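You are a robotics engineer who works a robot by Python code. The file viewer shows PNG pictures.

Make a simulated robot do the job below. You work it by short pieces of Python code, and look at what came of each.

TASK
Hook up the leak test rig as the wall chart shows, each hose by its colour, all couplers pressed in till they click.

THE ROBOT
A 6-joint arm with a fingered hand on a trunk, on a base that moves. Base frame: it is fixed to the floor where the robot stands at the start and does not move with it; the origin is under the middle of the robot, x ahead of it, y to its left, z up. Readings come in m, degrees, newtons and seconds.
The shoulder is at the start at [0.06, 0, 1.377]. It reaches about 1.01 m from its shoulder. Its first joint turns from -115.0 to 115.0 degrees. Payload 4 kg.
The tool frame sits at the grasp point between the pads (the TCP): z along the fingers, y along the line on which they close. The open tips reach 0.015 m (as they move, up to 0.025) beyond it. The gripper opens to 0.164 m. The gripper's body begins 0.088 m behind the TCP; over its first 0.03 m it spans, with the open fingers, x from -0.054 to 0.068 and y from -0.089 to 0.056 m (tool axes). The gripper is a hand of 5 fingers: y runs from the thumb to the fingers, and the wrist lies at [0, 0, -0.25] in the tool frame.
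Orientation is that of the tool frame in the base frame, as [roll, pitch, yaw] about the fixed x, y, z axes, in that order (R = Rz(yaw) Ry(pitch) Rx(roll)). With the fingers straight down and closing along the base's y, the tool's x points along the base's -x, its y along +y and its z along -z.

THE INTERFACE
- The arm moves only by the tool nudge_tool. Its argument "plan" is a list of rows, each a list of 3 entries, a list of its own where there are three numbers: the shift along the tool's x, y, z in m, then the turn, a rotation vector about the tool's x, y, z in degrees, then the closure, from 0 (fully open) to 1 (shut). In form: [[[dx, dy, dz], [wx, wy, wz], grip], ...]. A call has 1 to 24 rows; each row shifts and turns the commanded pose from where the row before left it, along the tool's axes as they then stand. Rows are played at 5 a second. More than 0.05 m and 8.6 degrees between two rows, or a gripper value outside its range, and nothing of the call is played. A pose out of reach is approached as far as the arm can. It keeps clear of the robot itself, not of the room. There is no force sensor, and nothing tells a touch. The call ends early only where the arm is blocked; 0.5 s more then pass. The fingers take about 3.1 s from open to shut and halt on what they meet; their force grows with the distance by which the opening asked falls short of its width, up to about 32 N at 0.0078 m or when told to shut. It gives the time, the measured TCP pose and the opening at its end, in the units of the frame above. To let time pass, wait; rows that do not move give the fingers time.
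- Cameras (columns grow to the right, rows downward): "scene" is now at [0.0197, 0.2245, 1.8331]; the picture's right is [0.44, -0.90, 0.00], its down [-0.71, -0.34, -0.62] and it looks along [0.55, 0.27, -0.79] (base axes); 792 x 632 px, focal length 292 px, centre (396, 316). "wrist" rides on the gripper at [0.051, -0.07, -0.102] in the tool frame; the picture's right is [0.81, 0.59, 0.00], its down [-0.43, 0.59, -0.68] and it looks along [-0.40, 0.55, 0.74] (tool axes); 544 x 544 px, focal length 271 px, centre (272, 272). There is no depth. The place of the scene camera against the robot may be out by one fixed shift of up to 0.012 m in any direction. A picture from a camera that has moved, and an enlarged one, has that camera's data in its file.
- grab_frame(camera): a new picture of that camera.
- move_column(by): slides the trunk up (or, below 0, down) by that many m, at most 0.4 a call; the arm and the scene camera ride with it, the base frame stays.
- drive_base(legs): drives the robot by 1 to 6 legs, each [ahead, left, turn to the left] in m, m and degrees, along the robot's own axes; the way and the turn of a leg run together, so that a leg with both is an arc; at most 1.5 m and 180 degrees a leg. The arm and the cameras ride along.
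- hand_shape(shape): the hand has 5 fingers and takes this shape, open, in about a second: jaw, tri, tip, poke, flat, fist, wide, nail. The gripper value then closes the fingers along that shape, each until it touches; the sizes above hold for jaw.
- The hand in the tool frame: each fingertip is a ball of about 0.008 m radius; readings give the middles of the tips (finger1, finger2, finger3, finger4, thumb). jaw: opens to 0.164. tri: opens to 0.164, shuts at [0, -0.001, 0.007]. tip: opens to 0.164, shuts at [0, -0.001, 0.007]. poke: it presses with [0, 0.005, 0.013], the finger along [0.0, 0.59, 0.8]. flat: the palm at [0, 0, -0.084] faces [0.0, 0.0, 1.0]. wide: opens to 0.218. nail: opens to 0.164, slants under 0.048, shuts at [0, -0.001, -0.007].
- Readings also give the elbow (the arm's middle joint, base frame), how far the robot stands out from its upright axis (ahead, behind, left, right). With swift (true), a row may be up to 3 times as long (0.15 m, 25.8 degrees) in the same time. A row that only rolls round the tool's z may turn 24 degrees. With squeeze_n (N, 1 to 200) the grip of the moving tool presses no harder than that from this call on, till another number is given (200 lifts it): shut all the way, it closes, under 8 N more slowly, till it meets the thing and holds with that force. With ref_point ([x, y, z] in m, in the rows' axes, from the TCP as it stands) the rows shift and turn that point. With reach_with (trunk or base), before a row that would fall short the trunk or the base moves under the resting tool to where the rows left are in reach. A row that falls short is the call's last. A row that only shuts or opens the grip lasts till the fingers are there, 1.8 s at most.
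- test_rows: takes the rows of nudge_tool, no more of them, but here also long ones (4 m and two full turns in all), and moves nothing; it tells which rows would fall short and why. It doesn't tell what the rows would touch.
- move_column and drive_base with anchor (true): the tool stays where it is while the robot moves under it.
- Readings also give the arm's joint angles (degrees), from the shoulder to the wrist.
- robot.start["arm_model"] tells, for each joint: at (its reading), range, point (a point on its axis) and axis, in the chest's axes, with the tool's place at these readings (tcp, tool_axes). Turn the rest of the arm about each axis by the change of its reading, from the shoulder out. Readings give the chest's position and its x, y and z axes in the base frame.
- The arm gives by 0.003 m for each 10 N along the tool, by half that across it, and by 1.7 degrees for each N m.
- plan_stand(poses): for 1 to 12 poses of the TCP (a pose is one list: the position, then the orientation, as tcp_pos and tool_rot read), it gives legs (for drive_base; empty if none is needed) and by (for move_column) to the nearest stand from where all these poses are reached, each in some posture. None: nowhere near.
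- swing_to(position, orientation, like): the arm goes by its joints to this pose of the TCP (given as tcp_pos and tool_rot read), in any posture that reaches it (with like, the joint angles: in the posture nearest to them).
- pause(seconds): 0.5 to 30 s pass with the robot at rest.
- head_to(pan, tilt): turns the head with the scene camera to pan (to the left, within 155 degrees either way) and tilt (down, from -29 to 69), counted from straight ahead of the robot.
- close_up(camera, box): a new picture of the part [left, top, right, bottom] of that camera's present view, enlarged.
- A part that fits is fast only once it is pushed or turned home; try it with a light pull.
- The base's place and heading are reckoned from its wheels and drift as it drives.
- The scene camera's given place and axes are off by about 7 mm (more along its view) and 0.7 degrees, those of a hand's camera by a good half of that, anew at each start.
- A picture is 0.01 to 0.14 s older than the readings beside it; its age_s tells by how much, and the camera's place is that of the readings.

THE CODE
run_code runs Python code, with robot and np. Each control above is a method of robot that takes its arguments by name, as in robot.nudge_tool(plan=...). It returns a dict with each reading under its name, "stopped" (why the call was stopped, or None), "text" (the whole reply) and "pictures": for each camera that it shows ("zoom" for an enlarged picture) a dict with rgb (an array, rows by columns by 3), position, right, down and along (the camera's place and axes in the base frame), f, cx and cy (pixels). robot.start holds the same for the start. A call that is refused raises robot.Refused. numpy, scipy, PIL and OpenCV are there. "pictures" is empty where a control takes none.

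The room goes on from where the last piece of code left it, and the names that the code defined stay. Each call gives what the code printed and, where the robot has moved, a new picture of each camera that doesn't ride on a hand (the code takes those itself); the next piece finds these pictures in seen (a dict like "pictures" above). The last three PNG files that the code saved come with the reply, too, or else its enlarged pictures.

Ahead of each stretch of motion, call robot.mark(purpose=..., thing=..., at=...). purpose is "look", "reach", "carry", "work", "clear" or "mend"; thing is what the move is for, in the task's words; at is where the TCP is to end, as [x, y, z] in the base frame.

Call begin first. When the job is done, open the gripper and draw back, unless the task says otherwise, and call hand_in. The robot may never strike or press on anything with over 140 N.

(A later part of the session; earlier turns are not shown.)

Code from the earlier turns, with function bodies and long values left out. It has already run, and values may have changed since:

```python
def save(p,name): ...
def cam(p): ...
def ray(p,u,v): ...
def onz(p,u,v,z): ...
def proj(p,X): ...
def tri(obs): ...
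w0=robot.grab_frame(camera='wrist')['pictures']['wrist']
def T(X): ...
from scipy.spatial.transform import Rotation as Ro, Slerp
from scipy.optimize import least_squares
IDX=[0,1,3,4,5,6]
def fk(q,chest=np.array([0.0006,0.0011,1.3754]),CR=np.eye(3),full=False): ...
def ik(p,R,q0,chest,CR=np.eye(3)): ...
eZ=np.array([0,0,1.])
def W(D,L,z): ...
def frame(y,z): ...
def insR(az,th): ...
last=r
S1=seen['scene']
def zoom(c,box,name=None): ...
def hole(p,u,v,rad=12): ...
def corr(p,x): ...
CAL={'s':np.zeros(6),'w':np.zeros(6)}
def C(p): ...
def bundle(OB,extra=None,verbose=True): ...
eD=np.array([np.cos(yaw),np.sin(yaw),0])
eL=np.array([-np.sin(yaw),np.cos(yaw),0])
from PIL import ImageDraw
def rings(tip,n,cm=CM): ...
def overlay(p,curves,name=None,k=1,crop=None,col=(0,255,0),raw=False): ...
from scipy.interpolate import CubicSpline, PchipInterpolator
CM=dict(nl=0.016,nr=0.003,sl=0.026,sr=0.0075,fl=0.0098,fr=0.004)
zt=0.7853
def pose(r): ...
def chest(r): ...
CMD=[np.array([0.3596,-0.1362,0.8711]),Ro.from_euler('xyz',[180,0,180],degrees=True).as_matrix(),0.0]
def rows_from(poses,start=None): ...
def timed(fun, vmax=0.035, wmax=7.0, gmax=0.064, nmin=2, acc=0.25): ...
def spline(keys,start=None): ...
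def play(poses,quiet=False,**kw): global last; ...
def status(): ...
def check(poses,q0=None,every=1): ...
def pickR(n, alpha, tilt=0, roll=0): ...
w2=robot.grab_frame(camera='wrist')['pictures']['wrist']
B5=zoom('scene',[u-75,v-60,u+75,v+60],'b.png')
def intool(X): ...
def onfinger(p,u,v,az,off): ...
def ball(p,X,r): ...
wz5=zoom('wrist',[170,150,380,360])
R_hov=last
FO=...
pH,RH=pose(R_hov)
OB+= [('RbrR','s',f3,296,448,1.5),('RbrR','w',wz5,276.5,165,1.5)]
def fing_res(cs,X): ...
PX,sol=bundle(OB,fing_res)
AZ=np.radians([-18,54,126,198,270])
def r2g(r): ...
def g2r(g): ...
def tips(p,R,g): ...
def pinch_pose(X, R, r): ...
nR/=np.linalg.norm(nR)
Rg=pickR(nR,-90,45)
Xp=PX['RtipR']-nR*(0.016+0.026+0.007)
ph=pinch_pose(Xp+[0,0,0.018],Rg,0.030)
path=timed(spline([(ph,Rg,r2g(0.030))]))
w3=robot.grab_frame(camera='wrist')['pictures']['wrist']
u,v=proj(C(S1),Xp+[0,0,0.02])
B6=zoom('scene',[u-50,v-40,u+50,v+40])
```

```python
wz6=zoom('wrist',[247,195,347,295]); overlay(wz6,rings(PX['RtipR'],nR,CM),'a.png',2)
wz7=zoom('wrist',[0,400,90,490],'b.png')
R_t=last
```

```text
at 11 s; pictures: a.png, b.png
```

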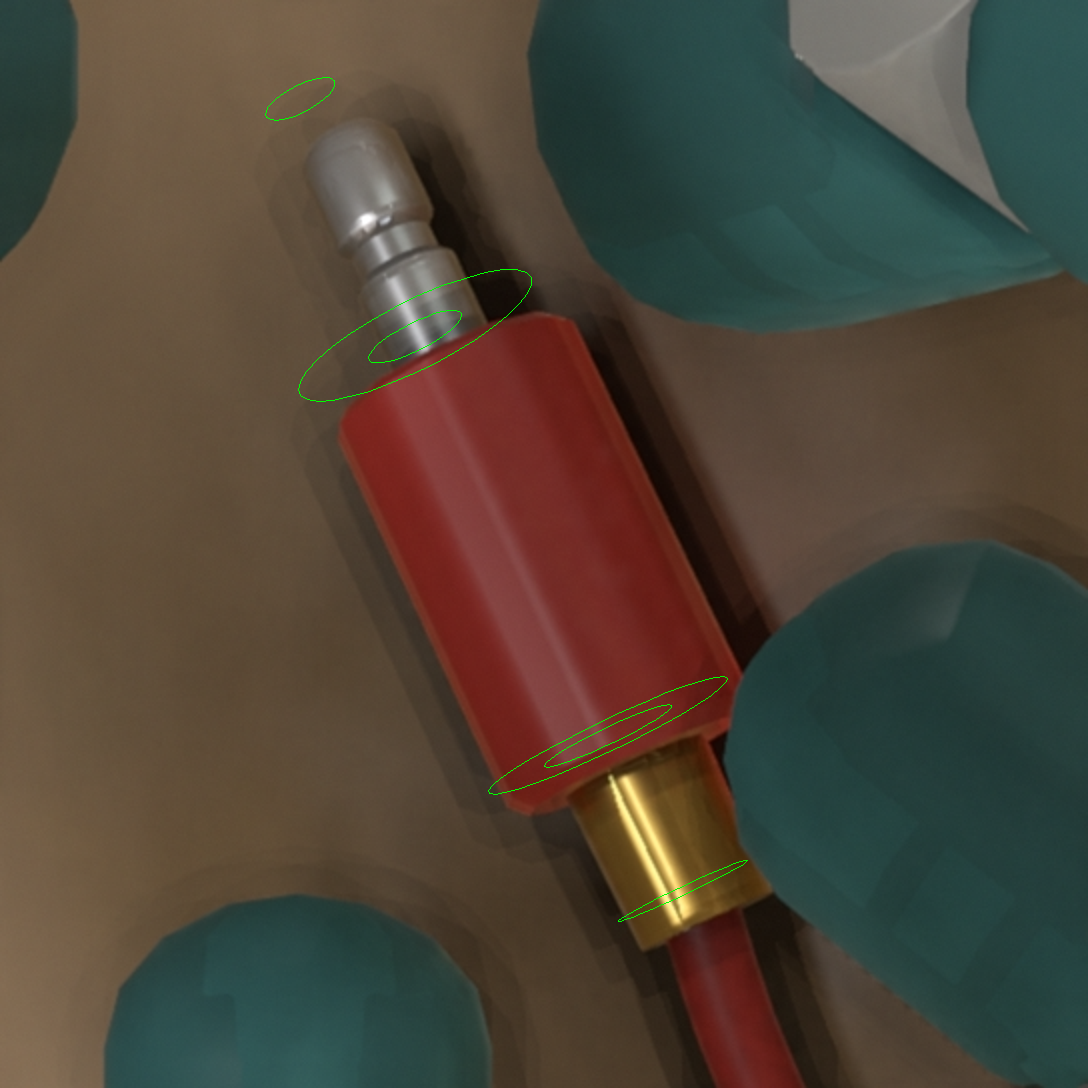

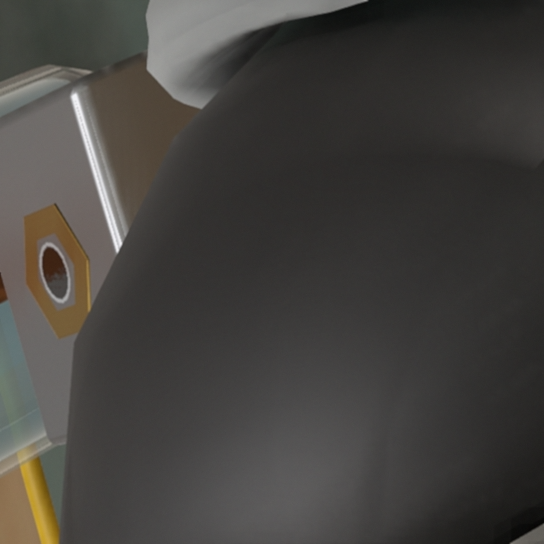

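```python
OB+=[('RtipR','w',wz6,172,69,3.5),('RbrR','w',wz6,353,461,3.5),('JAR','w',wz7,56,272,2.5)]
PX,sol=bundle(OB,fing_res); print(fing_res.x)
print(np.round(sol.fun[2*len(OB)-10:2*len(OB)].reshape(-1,2),1).tolist())
nR=PX['RtipR']-PX['RbrR'];nR[2]=0;nR/=np.linalg.norm(nR)
overlay(wz6,rings(PX['RtipR'],nR,CM),'a.png',2)
```

```text
cost 30.9 n 106
s [-0.7   0.32  0.75] [10.6 -3.9 13.4] sd [0.06 0.08 0.1 ] [1.  0.9 1.5]
w [-0.08  0.09  0.  ] [-0.2  0.4  3.8] sd [0.05 0.05 0.09] [0.2 0.4 0.9]
AIR [0.7119 0.2784 0.8408] [1.  1.  0.9]
BtipR [ 0.9843 -0.3464  0.789 ] [2.  1.6 0.9]
FILL [ 0.7107 -0.1123  0.8408] [0.9 0.8 0.8]
IN [0.7114 0.1282 0.8408] [0.9 0.9 0.8]
JAR [ 0.7109 -0.0221  0.8407] [0.8 0.8 0.8]
OUT [0.7113 0.0781 0.8408] [0.8 0.9 0.8]
OUTLET [ 0.7102 -0.2726  0.8408] [1.  0.7 0.8]
RbrL [0.4138 0.4458 0.7891] [1.3 1.  0.9]
RbrR [ 0.4127 -0.042   0.7894] [0.5 0.3 0.7]
RtipL [0.4137 0.4979 0.789 ] [1.3 1.  0.9]
RtipR [ 0.4132 -0.0937  0.7889] [0.5 0.4 0.7]
VENT [0.7116 0.1783 0.8408] [0.9 0.9 0.9]
YtipR [ 0.9388 -0.1529  0.789 ] [1.5 1.3 0.9]
{'D': ([-90, -18, 54, 198], array([ 45.4, -13.1,  51. ,  -7.7,  51.1,  -8. ,  51.4,  -8.3,   7.9,
         8.5])), 'P': ([-90, -18, 54, 126], array([ 64.3, -44.2,  62.3, -39.3,  61.2, -38.2,  62.8, -39. ,   8.2,
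        11.3]))}
[[-0.2, 0.4], [-0.3, 0.6], [-1.4, 0.3], [0.4, 0.8], [-0.6, -0.1]]
at 11 s; pictures: a.png
```

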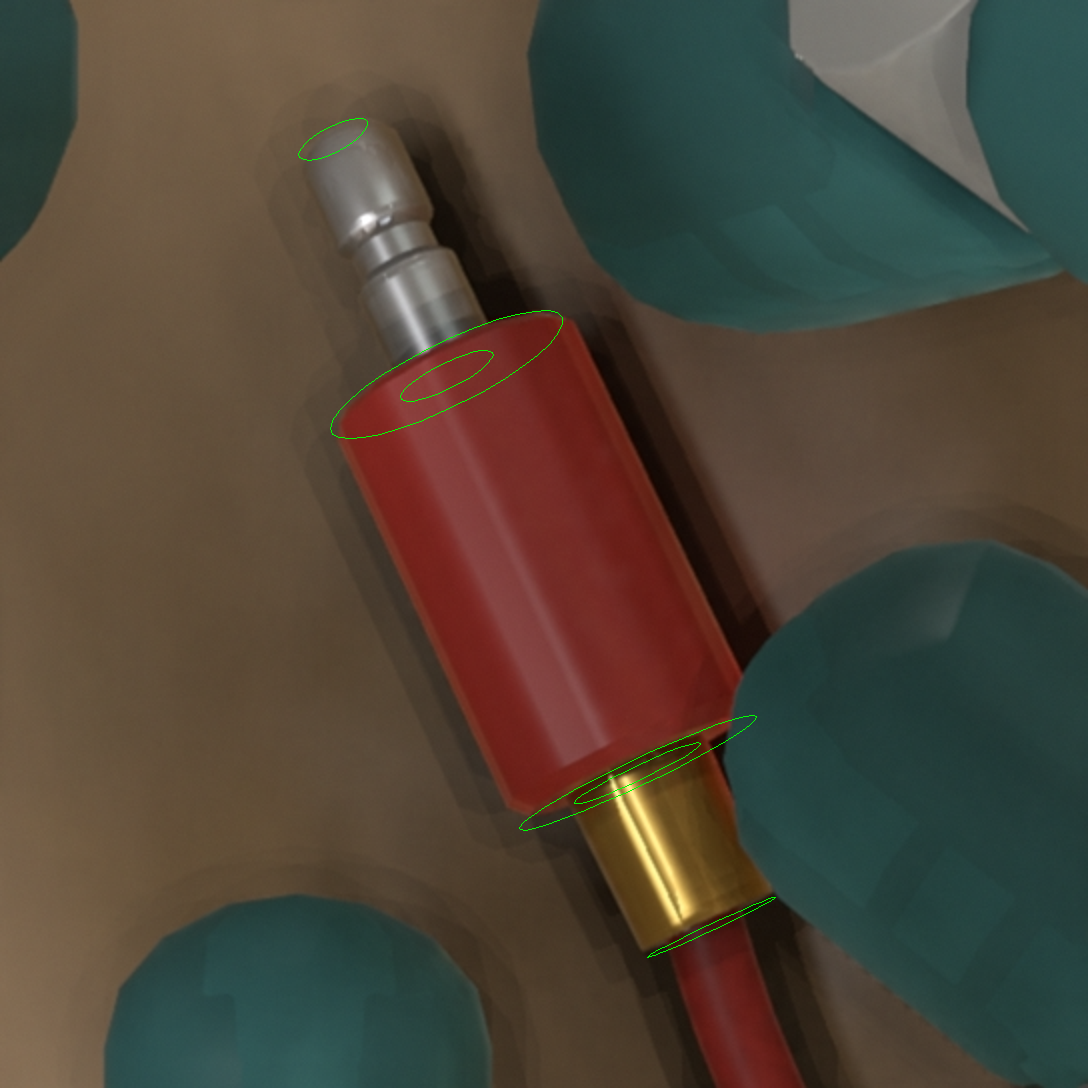

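```python
zt=0.7816
OFF=np.array(W(-0.0004,0.0008,-0.0007))   # measured minus commanded, averaged
def grasp_rows(Xp,R,r0=0.030,r1=0.021,up=eZ):
    pf=pinch_pose(Xp,R,r1)-OFF
    lift=lambda r: ((r-r1)*0.809)*max(0,-(R[:,1]@eZ))*eZ
    seq=timed(spline([(pf+lift(r0)+[0,0,0.0005],R,r2g(r0))]),vmax=0.012)
    for r in (0.027,0.024,0.021): seq.append((pf+lift(r),R,r2g(r)))
    seq.append((pf,R,1.0))
    return seq
Rg=pickR(nR,-90,42)
Xp=PX['RtipR']-nR*(0.016+0.026+0.007);Xp[2]=zt+0.009
path=grasp_rows(Xp,Rg); print(len(path),[round(tips(*x)[:,2].min()-zt,4) for x in path])
play(path,squeeze_n=16)
wz8=zoom('wrist',[200,170,380,350],'a.png')
u,v=proj(C(S1),Xp+[0,0,0.01]); B7=zoom('scene',[u-40,v-32,u+40,v+32],'b.png')
```

```text
9 [np.float64(0.029), np.float64(0.0241), np.float64(0.0167), np.float64(0.0118), np.float64(0.0102), np.float64(0.0097), np.float64(0.0097), np.float64(0.0097), np.float64(0.0167)]
t 14.5 tcp [ 0.4127 -0.0548  0.8071] err mm [-0.5 -1.4 -0.8] deg [ 0.   -0.05 -0.06] gap 0.0002 q [-37.0, 22.0, 0.0, 132.9, -50.6, 54.6, -29.4] chest [0.0014, 0.0018, 1.0309]
 tips r [ 8.8 12.9 12.2  9.1  6.6] z [7.8 6.8 6.2 7.8 7.4] az [  -8.   47.  135. -165.  -91.]
at 15 s; pictures: scene, a.png, b.png
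```

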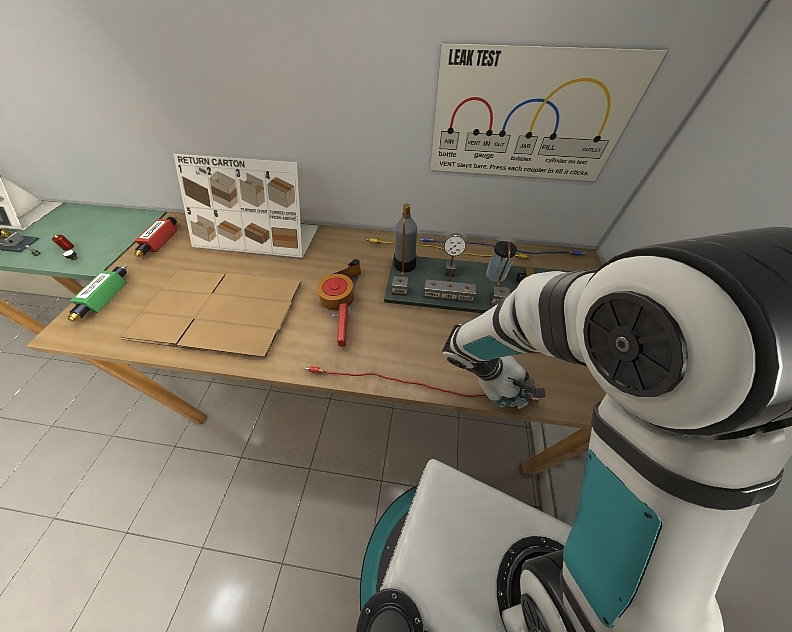

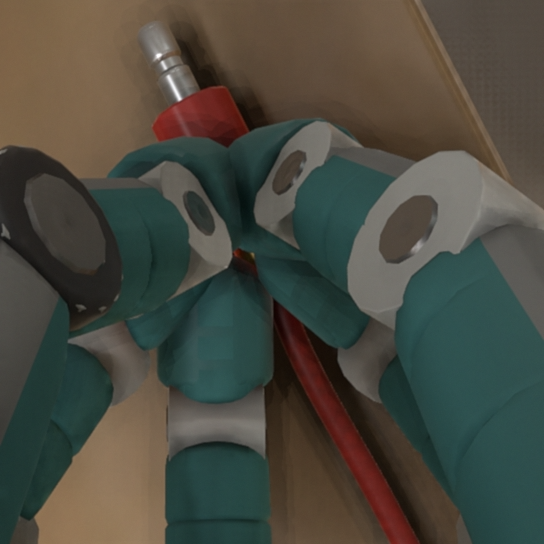

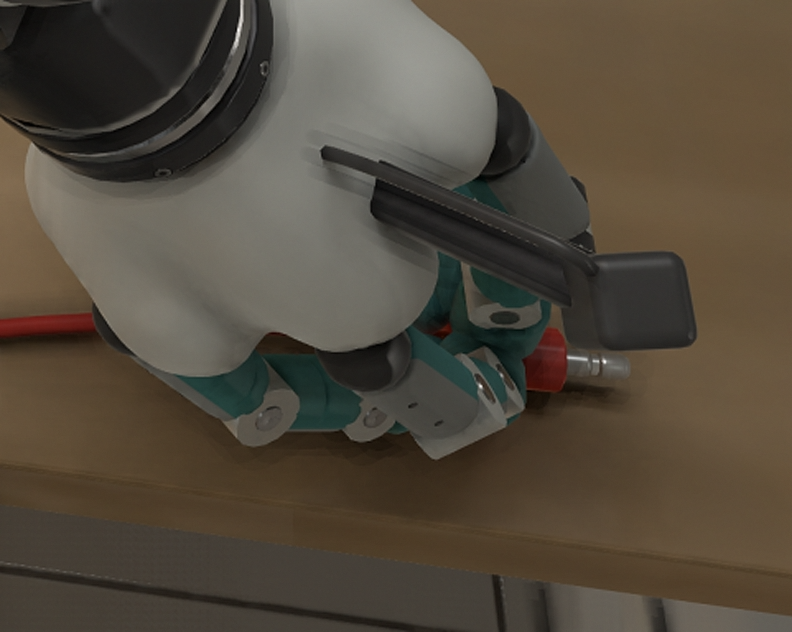

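```python
wz9=zoom('wrist',[225,165,315,255]); 
X,e=tri([(C(wz8),151,27),(C(B7),628,369)]);print('tip',T(X),e)
X2,e=tri([(C(wz8),193,116),(C(B7),559,361)]);print('front',T(X2),e)
p,R=pose(last); print(np.round([T(p+R@np.array(f)) for f in last['fingertips']],4).tolist()); print(last['fingertips'])
n=nR
overlay(wz8,rings(X,n,CM)+[ball(wz8,p+R@np.array(f),0.008) for f in last['fingertips'][1:3]],'a.png',2)
overlay(B7,rings(X,n,CM)+[ball(B7,p+R@np.array(f),0.008) for f in last['fingertips'][1:3]],'b.png',3,(350,270,680,470))
```

```text
tip [ 0.4114 -0.1017  0.7912] [array([-2.2, -2.4]), array([-2.4,  0.5])]
front [ 0.4067 -0.0802  0.8027] [array([ 1.1, -6.7]), array([-4. , -3.1])]
[[0.4041, -0.0611, 0.8021], [0.4038, -0.0525, 0.7958], [0.4213, -0.0524, 0.7967], [0.4216, -0.0617, 0.8028], [0.4129, -0.0647, 0.806]]
[[0.0087, -0.0012, 0.0078], [0.0089, 0.0094, 0.0068], [-0.0086, 0.0087, 0.0062], [-0.0088, -0.0023, 0.0078], [-0.0001, -0.0066, 0.0074]]
at 15 s; pictures: a.png, b.png
```

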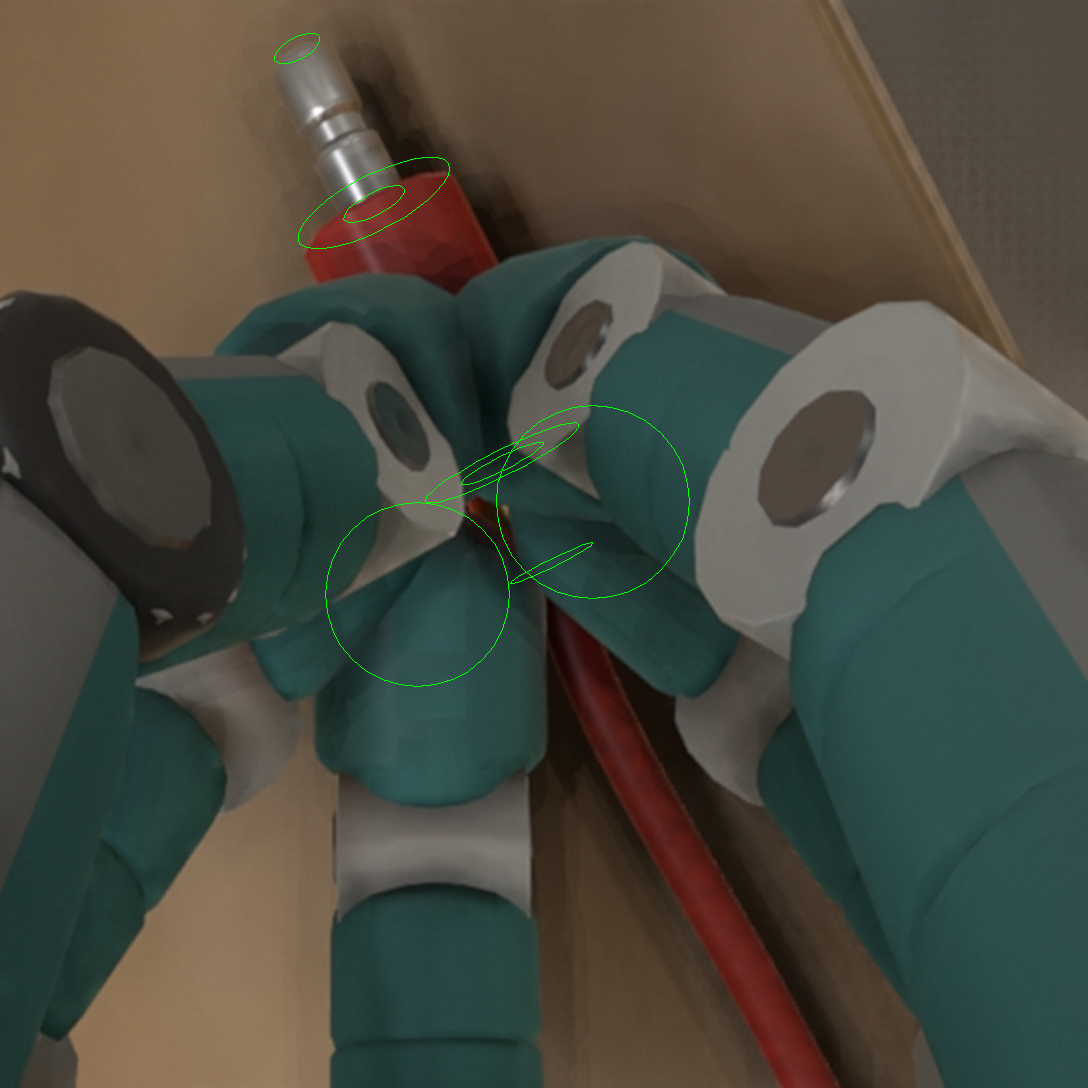

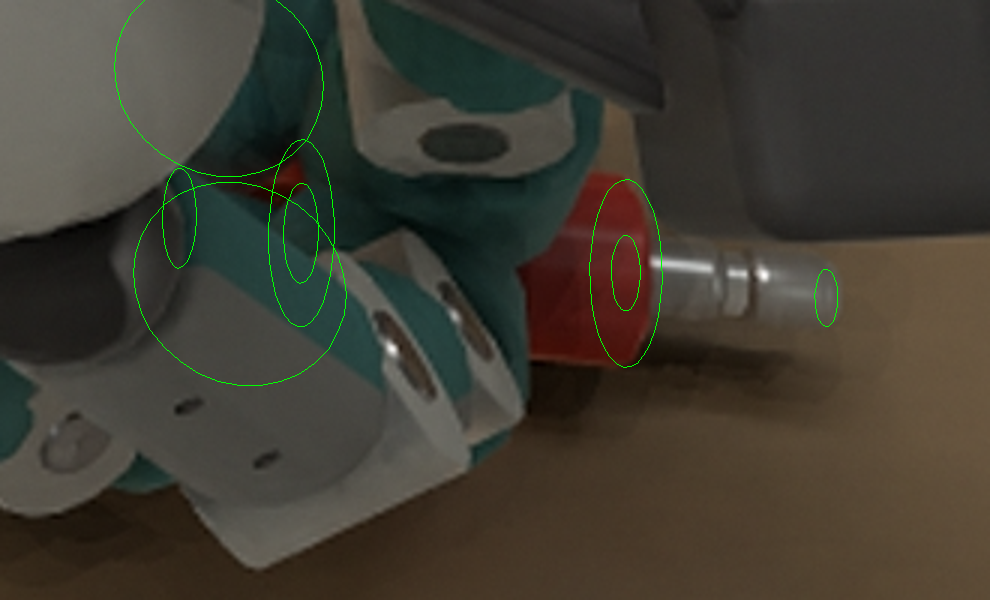

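```python
robot.mark(purpose='carry',thing='red hose coupler to IN',at=[float(x) for x in PX['IN']+[0,0,0.05]])
play(timed(spline([(CMD[0]+[0,0,0.03],CMD[1],1.0)]),vmax=0.012))
wz9=zoom('wrist',[200,170,380,350],'a.png')
u,v=proj(C(S1),CMD[0]-[0,0,0.01]); B8=zoom('scene',[u-40,v-32,u+40,v+32],'b.png')
```

```text
t 16.2 tcp [ 0.4112 -0.0529  0.8377] err mm [-2.   0.6 -0.2] deg [ 0.   -0.05 -0.06] gap 0.0009 q [-37.2, 17.3, 0.0, 133.2, -48.2, 57.6, -33.5] chest [0.0013, 0.0018, 1.031]
 tips r [ 9.6 13.2 12.6  8.6  6. ] z [7.4 5.9 6.1 7.3 5.2] az [ -11.   42.  142. -166.  -86.]
at 16 s; pictures: scene, a.png, b.png
```

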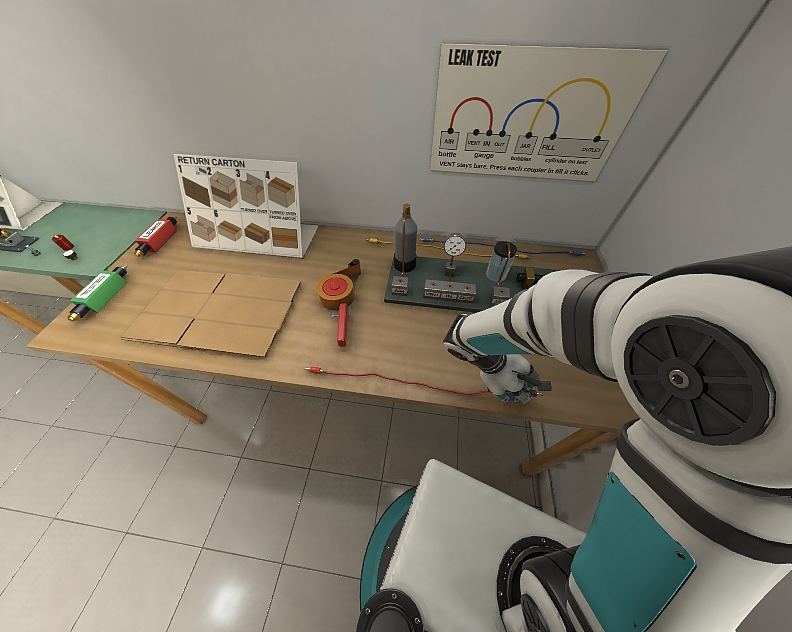

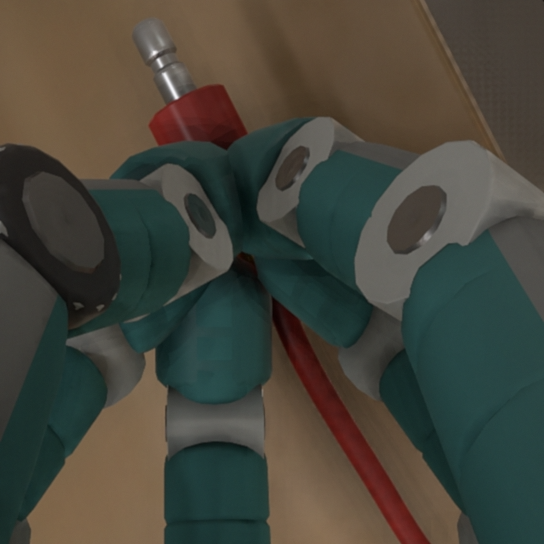

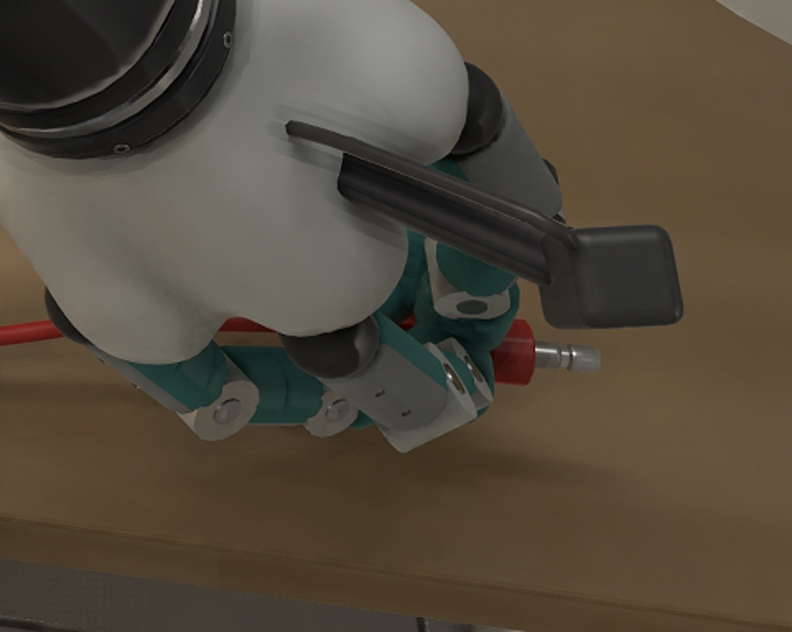

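```python
wz10=zoom('wrist',[225,165,315,255],'a.png')
u,v=proj(C(S1),CMD[0]-[0,0,0.015]+nR*0.03); B9=zoom('scene',[u-20,v-16,u+20,v+16],'b.png')
```

```text
at 16 s; pictures: a.png, b.png
```

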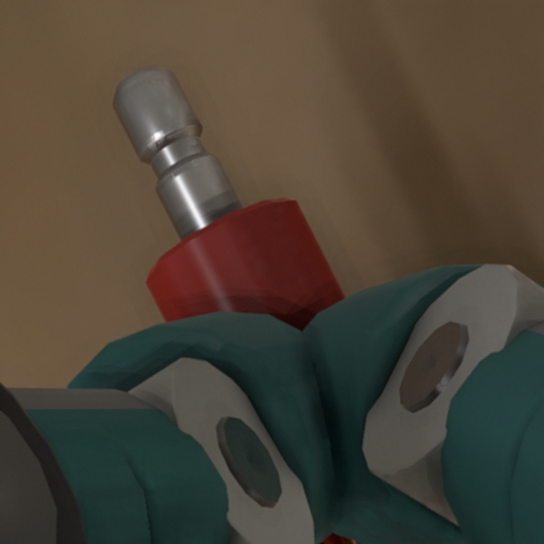

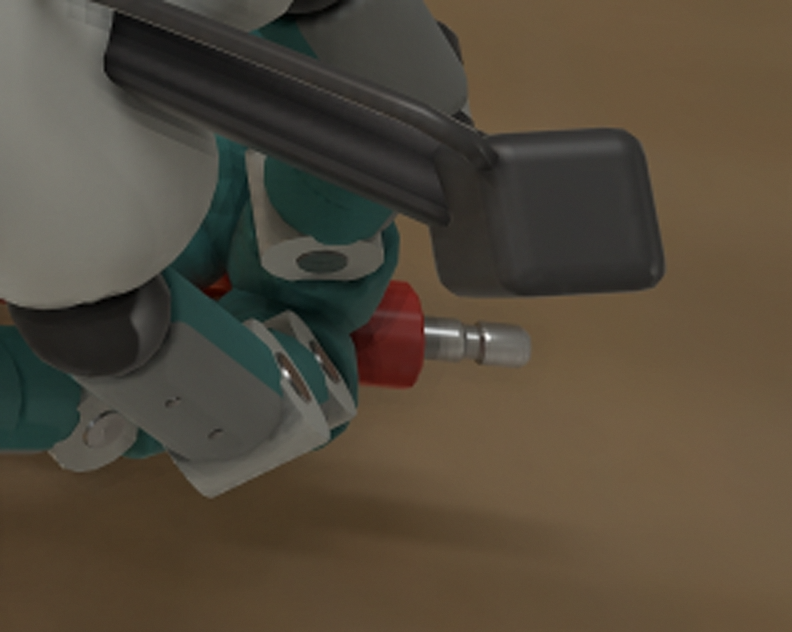

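```python
from scipy.ndimage import map_coordinates, gaussian_filter
PARTS=[[(0,0.0021),(0.0004,0.0028),(0.0012,0.0032),(0.0062,0.0032),(0.007,0.0024)],[(0.007,0.0023),(0.0092,0.0023)],[(0.0092,0.0024),(0.0098,0.0032),(0.016,0.0032)],
       [(0.016,0.0067),(0.0168,0.0074),(0.0412,0.0074),(0.042,0.0067)],[(0.042,0.004),(0.0518,0.004)]]
TH=np.linspace(0,2*np.pi,24,endpoint=False)
def projN(c,X):
    d=X-c['position'];z=d@c['along'];return np.c_[c['cx']+c['f']*(d@c['right'])/z,c['cy']+c['f']*(d@c['down'])/z]
from scipy.spatial import ConvexHull
def hulls(c,tip,n,parts=None):
    a=np.cross(n,c['along']);a/=np.linalg.norm(a);b=np.cross(n,a);ring=np.outer(np.cos(TH),a)+np.outer(np.sin(TH),b);out=[]
    for pr in (parts or PARTS):
        U=projN(c,np.vstack([tip-n*s+r*ring for s,r in pr]));h=ConvexHull(U);out.append((U[h.vertices],h.equations))
    return out
def sdist(hs,U): return np.min([(U@e[:,:2].T+e[:,2]).max(1) for _,e in hs],axis=0)
def edges(pic,c,tip,n,k,smax=0.052):
    hs=hulls(c,tip,n);img=gaussian_filter(np.asarray(pic['rgb']).astype(float),(1,1,0));E=[]
    t0=proj(c,tip);t1=proj(c,tip-n*smax);ax=t1-t0
    for V,_ in hs:
        for A,B in zip(V,np.roll(V,-1,0)):
            Ln=np.linalg.norm(B-A);nn=np.array([B[1]-A[1],A[0]-B[0]])/max(Ln,1e-9)
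            for t in np.arange(np.random.rand()*3,Ln,3):
                U=A+(B-A)*t/Ln
                if sdist(hs,U[None])[0]<-0.3 or (U-t0)@ax>ax@ax: continue
                o=np.arange(-k-2,k+2.01,0.5);Q=U+np.outer(o,nn)-.5
                if Q.min()<1 or Q[:,0].max()>img.shape[1]-2 or Q[:,1].max()>img.shape[0]-2: continue
                col=np.stack([map_coordinates(img[...,i],[Q[:,1],Q[:,0]],order=1) for i in range(3)],1)
                if ((col[:,1]>col[:,0]*1.35)&(col[:,2]>col[:,0]*1.25)&(col[:,2]<col[:,1]*1.25)).any(): continue
                ch=col/col.sum(1,keepdims=True);g=np.linalg.norm(ch[4:]-ch[:-4],axis=1)+0.08*np.abs(np.log(col[4:].sum(1)/col[:-4].sum(1)))
                i=g.argmax()
                if g[i]>0.03 and 1<i<len(g)-2: E.append(U+nn*o[i+2])
    return np.array(E).reshape(-1,2)
def fitc(pics,tip,n,smax=0.03,prior=None,ks=(1.2,0.7,0.4,0.3)):
    cs=[C(p) for p in pics];n=n/np.linalg.norm(n)
    for kmm in ks:
        sc=[c['f']/((tip-c['position'])@c['along'])/1000 for c in cs]
        Es=[edges(p,c,tip,n,max(2,kmm*s),smax) for p,c,s in zip(pics,cs,sc)]
        a=np.cross(n,[0.1,0.7,0.7]);a/=np.linalg.norm(a);b=np.cross(n,a)
        def un(x): m=n+a*x[3]/40+b*x[4]/40;return tip+x[:3]/1000,m/np.linalg.norm(m)
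        def f(x):
            t,m=un(x);r=[sdist(hulls(c,t,m),E)/s/0.15 for c,E,s in zip(cs,Es,sc) if len(E)]
            return np.r_[np.concatenate(r),x*0.1,prior(t,m) if prior else []]
        s=least_squares(f,np.zeros(5),loss='soft_l1',diff_step=None,x_scale=1.0);tip,n=un(s.x)
    return tip,n,Es
def show(pic,tip,n,E=None,name=None,k=1,crop=None,extra=[]):
    c=C(pic);im=overlay(pic,extra,None,k,crop,col=(255,255,0));dr=ImageDraw.Draw(im);o=np.array(crop[:2]) if crop else np.zeros(2)
    for V,_ in hulls(c,tip,n): V=(V-o)*k-.5;dr.line([tuple(x) for x in np.vstack([V,V[:1]])],fill=(0,255,0))
    if E is not None:
        for e in (E-o)*k: dr.ellipse([e[0]-1,e[1]-1,e[0]+1,e[1]+1],fill=(255,0,255))
    if name: im.save(name)
    return im
def tooln(tip,n,r=None):
    p,R=pose(r or last);t=R.T@(tip-p);m=R.T@n
    print('tip in tool mm',np.round(t*1000,1),'axis',np.round(m,3),'theta',round(np.degrees(np.arctan2(-m[1],m[2])),1),'side',round(np.degrees(np.arcsin(m[0])),1),'ferrule pt',np.round((t-m*0.049)*1000,1));return t,m
X,e=tri([(C(wz10),141,79),(C(B9),528,346)]);print(T(X),e)
tip,n,Es=fitc([wz10,B9],X,nR);print(T(tip),T(n));tl,ml=tooln(tip,n)
show(wz10,tip,n,Es[0],'a.png',2,(60,30,400,370));show(B9,tip,n,Es[1],'b.png',3,(300,250,560,420))
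```

```text
[ 0.4028 -0.0925  0.8417] [array([0.4, 0.6]), array([ 0.4, -0. ])]
[ 0.406  -0.0956  0.834 ] [-0.01   -0.9979  0.0634]
tip in tool mm [  5.7 -29.2  31.3] axis [ 0.022 -0.784  0.621] theta 51.6 side 1.2 ferrule pt [4.6 9.2 0.8]
at 16 s; pictures: a.png, b.png
```

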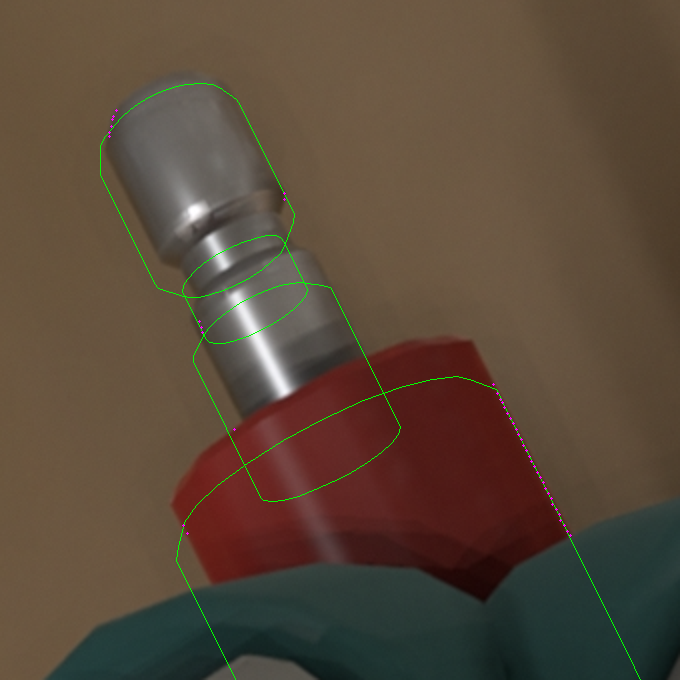

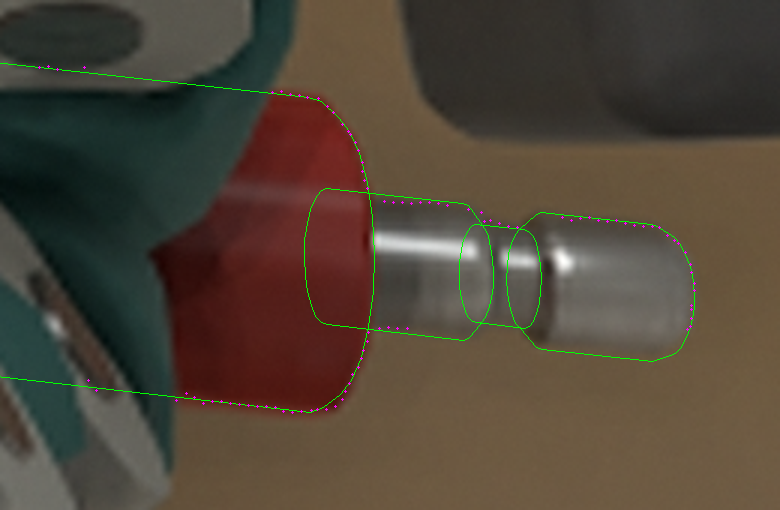

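```python
import inspect
def edges(pic,c,tip,n,k,smax=0.052,thr=0.016):
    hs=hulls(c,tip,n);img=gaussian_filter(np.asarray(pic['rgb']).astype(float),(1.2,1.2,0));E=[]
    t0=proj(c,tip);t1=proj(c,tip-n*smax);ax=t1-t0
    for V,_ in hs:
        for A,B in zip(V,np.roll(V,-1,0)):
            Ln=np.linalg.norm(B-A);nn=np.array([B[1]-A[1],A[0]-B[0]])/max(Ln,1e-9)
            for t in np.arange(np.random.rand()*3,Ln,3):
                U=A+(B-A)*t/Ln
                if sdist(hs,U[None])[0]<-0.3 or (U-t0)@ax>ax@ax: continue
                o=np.arange(-k-2,k+2.01,0.5);Q=U+np.outer(o,nn)-.5
                if Q.min()<1 or Q[:,0].max()>img.shape[1]-2 or Q[:,1].max()>img.shape[0]-2: continue
                col=np.stack([map_coordinates(img[...,i],[Q[:,1],Q[:,0]],order=1) for i in range(3)],1)+1
                if ((col[:,1]>col[:,0]*1.3)&(col[:,2]>col[:,0]*1.2)&(col[:,2]<col[:,1]*1.25)).any(): continue
                ch=col/col.sum(1,keepdims=True);g=np.linalg.norm(ch[6:]-ch[:-6],axis=1)+0.06*np.abs(np.log(col[6:].sum(1)/col[:-6].sum(1)))
                i=g.argmax()
                if g[i]>thr and 0<i<len(g)-1: E.append(U+nn*o[i+3])
    return np.array(E).reshape(-1,2)
def pinch_prior(r=None,sx=0.0005,sn=0.003):
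    p,R=pose(r or last);ft=np.array((r or last)['fingertips']);mid=(ft[1]+ft[2])/2;mid[0]=0
    def pr(t,m):
        d=R.T@(t-m*0.049-p)-mid;return np.array([d[0]/sx,d[1]/sn,d[2]/sn])*3
    return pr
def init_hand(pic,u,v,r=None):
    p,R=pose(r or last);c=C(pic);d=ray(c,u,v);ft=np.array((r or last)['fingertips']);mid=(ft[1]+ft[2])/2;mid[0]=0;F=p+R@(mid+[0,0.002,0.002])
    o=c['position']-F;b=o@d;t=-b+np.sqrt(max(0,b*b-o@o+0.049**2));t2=-b-np.sqrt(max(0,b*b-o@o+0.049**2))
    X=min([c['position']+d*t,c['position']+d*t2],key=lambda X:abs((R.T@(X-p))[0]));return X,(X-F)/np.linalg.norm(X-F)
X,n0=init_hand(wz10,141,79);tooln(X,n0)
tip,n,Es=fitc([wz10],X,n0,prior=pinch_prior());print(T(tip),T(n));tl,ml=tooln(tip,n)
show(wz10,tip,n,Es[0],'a.png',2,(60,30,400,370));show(B9,tip,n,None,'b.png',3,(300,250,560,420))
```

```text
tip in tool mm [  3.7 -27.3  39.2] axis [ 0.075 -0.767  0.637] theta 50.3 side 4.3 ferrule pt [-0.  10.3  8. ]
[ 0.4091 -0.1009  0.824 ] [-0.0095 -0.9975  0.0701]
tip in tool mm [  2.7 -26.4  42.3] axis [ 0.021 -0.788  0.615] theta 52.0 side 1.2 ferrule pt [ 1.6 12.2 12.1]
at 16 s; pictures: a.png, b.png
```

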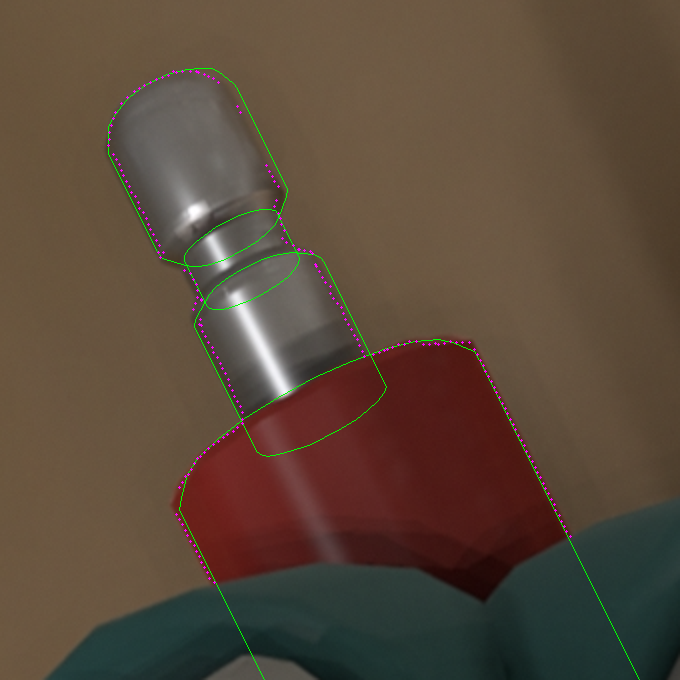

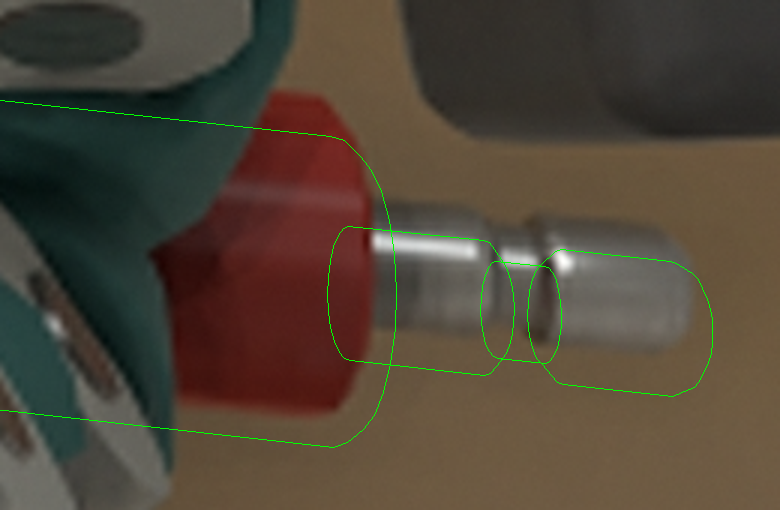

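```python
PARTS=[[(0,0.0020),(0.0004,0.0027),(0.0012,0.003),(0.0062,0.003),(0.007,0.0023)],[(0.007,0.0022),(0.0090,0.0022)],[(0.0090,0.0023),(0.0096,0.003),(0.016,0.003)],
       [(0.016,0.0069),(0.0166,0.0075),(0.0414,0.0075),(0.042,0.0069)],[(0.042,0.004),(0.0518,0.004)]]
tip,n,Es=fitc([wz10],tip,n,prior=pinch_prior());tl,ml=tooln(tip,n)
for r_,w_ in [(robot.start,w0),(R_hov,w2),(R_t,w3),(last,wz10)]:
    p,R=pose(r_);print(np.round(R.T@(np.array(w_['position'])-p)*1000,1),np.round(R.T@np.array(w_['along']),4))
print([np.round(x['position'],4) for x in (S1,B5,B6,B7,B8)])
def plugR(ml,az):
    h=np.cos(np.radians(az))*eD+np.sin(np.radians(az))*eL
    f=np.array([0,0,1.])-ml*ml[2];f/=np.linalg.norm(f)
    return np.c_[-eZ,h,np.cross(-eZ,h)]@np.c_[ml,f,np.cross(ml,f)].T
for az in (-30,-15,25,35,45):
    Ri=plugR(ml,az);s=''
    for hgt in (0.012,-0.016):
        best=min([ik(PX['IN']+[0,0,hgt]-Ri@tl,Ri,[-30,30,0,110,j5,20,-j5],*chest(last)) for j5 in ((-90,) if az<12 else (90,))],key=lambda x:x[1]);s+=str(np.round(best[0][IDX]))+' %.1f '%best[1]
    print(az,s)
```

```text
tip in tool mm [  2.4 -26.4  42.8] axis [ 0.024 -0.803  0.595] theta 53.5 side 1.4 ferrule pt [ 1.2 13.  13.6]
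[  50.6  -70.7 -102.3] [-0.3975  0.548   0.7359]
[  49.3  -70.5 -102.5] [-0.3967  0.5476  0.7368]
[  50.7  -70.9 -101.4] [-0.3976  0.5476  0.7362]
[  50.4  -70.8 -101.1] [-0.3962  0.5472  0.7373]
[array([0.0195, 0.2244, 1.488 ]), array([0.0198, 0.2251, 1.4878]), array([0.0201, 0.2262, 1.4876]), array([0.0202, 0.2261, 1.4877]), array([0.0201, 0.226 , 1.4877])]
-30 [-46.  31. 104. -81.  44. 120.] 0.0 [-46.  34. 104. -84.  44. 124.] 0.0 
-15 [-41.  26. 113. -99.  31. 125.] 0.0 [ -41.   30.  113. -105.   32.  132.] 0.0 
25 [ -23.   23.  118.  131.   20. -146.] 0.0 [ -23.   27.  118.  138.   22. -153.] 0.0 
35 [ -19.   25.  115.  107.   27. -132.] 0.0 [ -19.   29.  115.  113.   28. -139.] 0.0 
45 [ -15.   28.  110.   92.   36. -126.] 0.0 [ -15.   31.  110.   96.   36. -131.] 0.0
at 16 s; pictures: none, as the robot has not moved
```

```python
CAMOFF=np.array([0.0503,-0.0707,-0.1018])
def finger_pts(p,R,r):
    out=[]
    for a in AZ:
        er=np.array([np.cos(a),np.sin(a),0]);k=np.array([0,0,1.])
        rd=np.interp(r,[0.008,0.0356,0.09],[0.026,0.051,0.093]);zd=np.interp(r,[0.008,0.0356,0.09],[-0.005,-0.008,-0.013]);rp=np.interp(r,[0.008,0.0356,0.09],[0.047,0.062,0.08]);zp=np.interp(r,[0.008,0.0356,0.09],[-0.031,-0.039,-0.042])
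        out.append([p+R@x for x in (er*r+k*0.007,er*rd+k*zd,er*rp+k*zp,er*0.047-k*0.088)])
    return out
def capsules(q,ch,CR,r=0.01):
    p,R,J=fk(q,ch,CR,True);cp=[(J[1],J[2],0.08),(J[2],J[3],0.07),(J[3],J[4],0.052),(J[4],p-R[:,2]*0.14,0.045),(p-R[:,2]*0.125,p-R[:,2]*0.115,0.052),(p+R@(CAMOFF*1.1),p+R@np.array([0.02,-0.028,-0.14]),0.015)]
    for F in finger_pts(p,R,r): cp+=[(F[0],F[1],0.009),(F[1],F[2],0.01),(F[2],F[3],0.011)]
    return cp
def segd(a,b,c,d,n=25):
    P_=a+np.outer(np.linspace(0,1,n),b-a);e=d-c;t=np.clip((P_-c)@e/(e@e+1e-12),0,1);return np.linalg.norm(P_-(c+np.outer(t,e)),axis=1).min()
def sight(q,X,r=0.01):
    o=C(seen['scene'])['position'];return min(segd(a,b,o,X)-rr for a,b,rr in capsules(q,*chest(last),r))
def jpath(qs,gs,ends):
    # smooth path through joint postures; ends: exact first and last poses to blend the model's error out
    ch,CR=chest(last);qs=np.array(qs);t=np.r_[0,np.cumsum(np.maximum(np.abs(np.diff(qs,axis=0)*[2,2,0,2,1,1,.7]).max(1),1)**0.8)];t/=t[-1]
    sp=CubicSpline(t,qs,bc_type='natural') if len(qs)>2 else (lambda s:qs[0]+(qs[1]-qs[0])*s);gg=PchipInterpolator(t,gs)
    f=lambda s:(*fk(sp(s),ch,CR),float(gg(s)));f.q=sp;return f
qn,e=ik(CMD[0],CMD[1],last['joint angles'],*chest(last));print(np.round(qn),e)
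pw,Rw=pose(R_t)
Rg_=CMD[1];pg_=CMD[0]-[0,0,0.03]+OFF;Xt=onz(C(wz8),151,28,0.789);print('pre-lift tip in tool',np.round(Rg_.T@(Xt-(np.array(wz8['position'])-Rg_@CAMOFF))*1000,1))
ml0=np.array([0.024,-np.sin(np.radians(51)),np.cos(np.radians(51))]);ml0/=np.linalg.norm(ml0)
Ri=plugR(ml0,-25);ph=PX['IN']+[0,0,0.03]-Ri@tl
qh,e=ik(ph,Ri,[-44,30,0,105,-85,40,120],*chest(last));print(np.round(qh),e)
f=jpath([qn,qh],[1,1],None)
for s in np.linspace(0,1,11):
    p,R,g=f(s);X=p+R@tl;o=C(seen['scene'])['position'];a=np.degrees(np.arccos(((X-o)/np.linalg.norm(X-o))@((X-p-R@CAMOFF)/np.linalg.norm(X-p-R@CAMOFF))))
    print(round(s,1),T(X),T(R@ml0),'sight',round(sight(f.q(s),X),3),'angle',round(a))
```

```text
[-37.  17.   0. 133. -48.  58. -33.] 3.2475097317982957e-07
pre-lift tip in tool [  1.6 -24.   45.5]
[-44.  27.   0. 106. -79.  38. 112.] 3.351556217900722e-05
0.0 [ 0.4113 -0.1018  0.8237] [-0.0137 -0.9985  0.0523] sight 0.001 angle 6
0.1 [ 0.4424 -0.0882  0.8246] [-0.1408 -0.99    0.0098] sight -0.007 angle 4
0.2 [ 0.4732 -0.0724  0.8255] [-0.2525 -0.9645 -0.0773] sight -0.003 angle 10
0.3 [ 0.5041 -0.0544  0.8266] [-0.3379 -0.9195 -0.2006] sight -0.007 angle 16
0.4 [ 0.5349 -0.034   0.8282] [-0.3893 -0.8527 -0.3484] sight -0.01 angle 22
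0.5 [ 0.5658 -0.0115  0.8308] [-0.4026 -0.7622 -0.507 ] sight -0.013 angle 27
0.6 [0.5965 0.0131 0.8348] [-0.3777 -0.6474 -0.662 ] sight -0.016 angle 31
0.7 [0.6268 0.0397 0.8405] [-0.3178 -0.5098 -0.7995] sight -0.019 angle 34
0.8 [0.6563 0.0679 0.8483] [-0.2292 -0.3522 -0.9074] sight -0.02 angle 36
0.9 [0.6847 0.0976 0.8584] [-0.1202 -0.18   -0.9763] sight -0.028 angle 38
1.0 [0.7114 0.1282 0.8708] [ 0.  0. -1.] sight -0.036 angle 39
at 16 s; pictures: none, as the robot has not moved
```

```python
for az in (45,55,65,75):
    Ri=plugR(ml0,az);ph=PX['IN']+[0,0,0.004]-Ri@tl
    qh,e=ik(ph,Ri,[-12,30,0,105,85,40,-120],*chest(last))
    F=np.array(finger_pts(ph-[0,0,0.02],Ri,0.008))
    print(az,np.round(qh),round(e,2),'sight tip',round(sight(qh,PX['IN']+[0,0,0.004]),3),'hole',round(sight(qh,PX['IN']),3),'lowest finger pts at home',np.round((F[:,:,2]-PX['IN'][2]).min(0),3),'max D',round((F@eD).max(),3))
Ri=plugR(ml0,65);ph=PX['IN']+[0,0,0.022]-Ri@tl
qh,e=ik(ph,Ri,[-12,30,0,105,85,40,-120],*chest(last))
pm=W(0.56,0.03,0.905);Rm=Slerp([0,1],Ro.from_matrix([CMD[1],Ri]))(0.55).as_matrix()
path=timed(spline([(pm,Rm,1.0),(ph,Ri,1.0)]));check(path,every=2);print([T(p+R@tl).round(3).tolist() for p,R,g in path[::2]])
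```

```text
45 [ -16.   29.    0.  109.   88.   34. -122.] 0.0 sight tip -0.003 hole -0.001 lowest finger pts at home [0.021 0.014 0.014 0.05 ] max D 0.72
55 [ -14.   32.    0.  103.   77.   43. -120.] 0.0 sight tip 0.003 hole 0.005 lowest finger pts at home [0.021 0.014 0.014 0.05 ] max D 0.725
65 [ -12.   36.    0.   96.   69.   52. -119.] 0.0 sight tip 0.009 hole 0.01 lowest finger pts at home [0.021 0.014 0.014 0.05 ] max D 0.733
75 [ -11.   41.    0.   87.   62.   61. -119.] 0.0 sight tip 0.014 hole 0.016 lowest finger pts at home [0.021 0.014 0.014 0.05 ] max D 0.744
0 [ 0.4168 -0.0515  0.8405] [-37.  17. 133. -47.  57. -35.] 0.0 1.0
2 [ 0.4439 -0.036   0.8593] [-33.  13. 129. -38.  53. -44.] 0.0 1.0
4 [ 0.48   -0.0155  0.8805] [-28.  10. 124. -25.  50. -57.] 0.0 1.0
6 [0.5174 0.0058 0.8964] [-23.  11. 119.  -9.  47. -69.] 0.0 1.0
8 [0.556  0.0277 0.9047] [-19.  13. 114.   9.  45. -82.] 0.0 1.0
10 [0.5983 0.0517 0.9073] [-16.  18. 109.  27.  45. -94.] 0.0 1.0
12 [0.6427 0.0768 0.9092] [ -13.   25.  104.   45.   47. -105.] 0.0 1.0
14 [0.6874 0.1021 0.9102] [ -12.   32.   98.   61.   51. -114.] 0.0 1.0
16 [0.7058 0.1125 0.9102] [ -12.   35.   95.   67.   52. -117.] 0.0 1.0
[[0.415, -0.099, 0.825], [0.441, -0.08, 0.836], [0.477, -0.054, 0.848], [0.514, -0.024, 0.856], [0.554, 0.007, 0.859], [0.598, 0.042, 0.858], [0.645, 0.078, 0.859], [0.692, 0.114, 0.861], [0.711, 0.128, 0.863]]
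at 16 s; pictures: none, as the robot has not moved
```

```python
robot.mark(purpose='carry',thing='red hose coupler to IN',at=[float(x) for x in ph])
play(path)
def look(X,tag=''):
    global WZ,SZ,WF
    WF=robot.grab_frame(camera='wrist')['pictures']['wrist'];u,v=proj(C(WF),X);u,v=np.clip([u,v],60,484)
    WZ=zoom('wrist',[u-60,v-60,u+60,v+60],'a.png')
    S=robot.grab_frame(camera='scene')['pictures']['scene'];u,v=proj(C(S),X);SZ=zoom('scene',[u-33,v-26.3,u+33,v+26.3],'b.png');save(WF,'c.png')
look(PX['IN']+[0,0,0.018])
```

```text
t 20.2 tcp [0.7045 0.1114 0.9085] err mm [-1.3 -1.1 -1.7] deg [ 0.   -0.13  0.07] gap 0.001 q [-12.0, 34.5, 0.0, 95.9, 67.4, 52.2, -117.3] chest [0.0015, 0.0007, 1.031]
 tips r [ 9.6 13.2 11.   8.6  6. ] z [7.4 5.9 5.4 7.3 5.2] az [ -11.   42.  138. -166.  -86.]
at 20 s; pictures: scene, a.png, b.png, c.png
```

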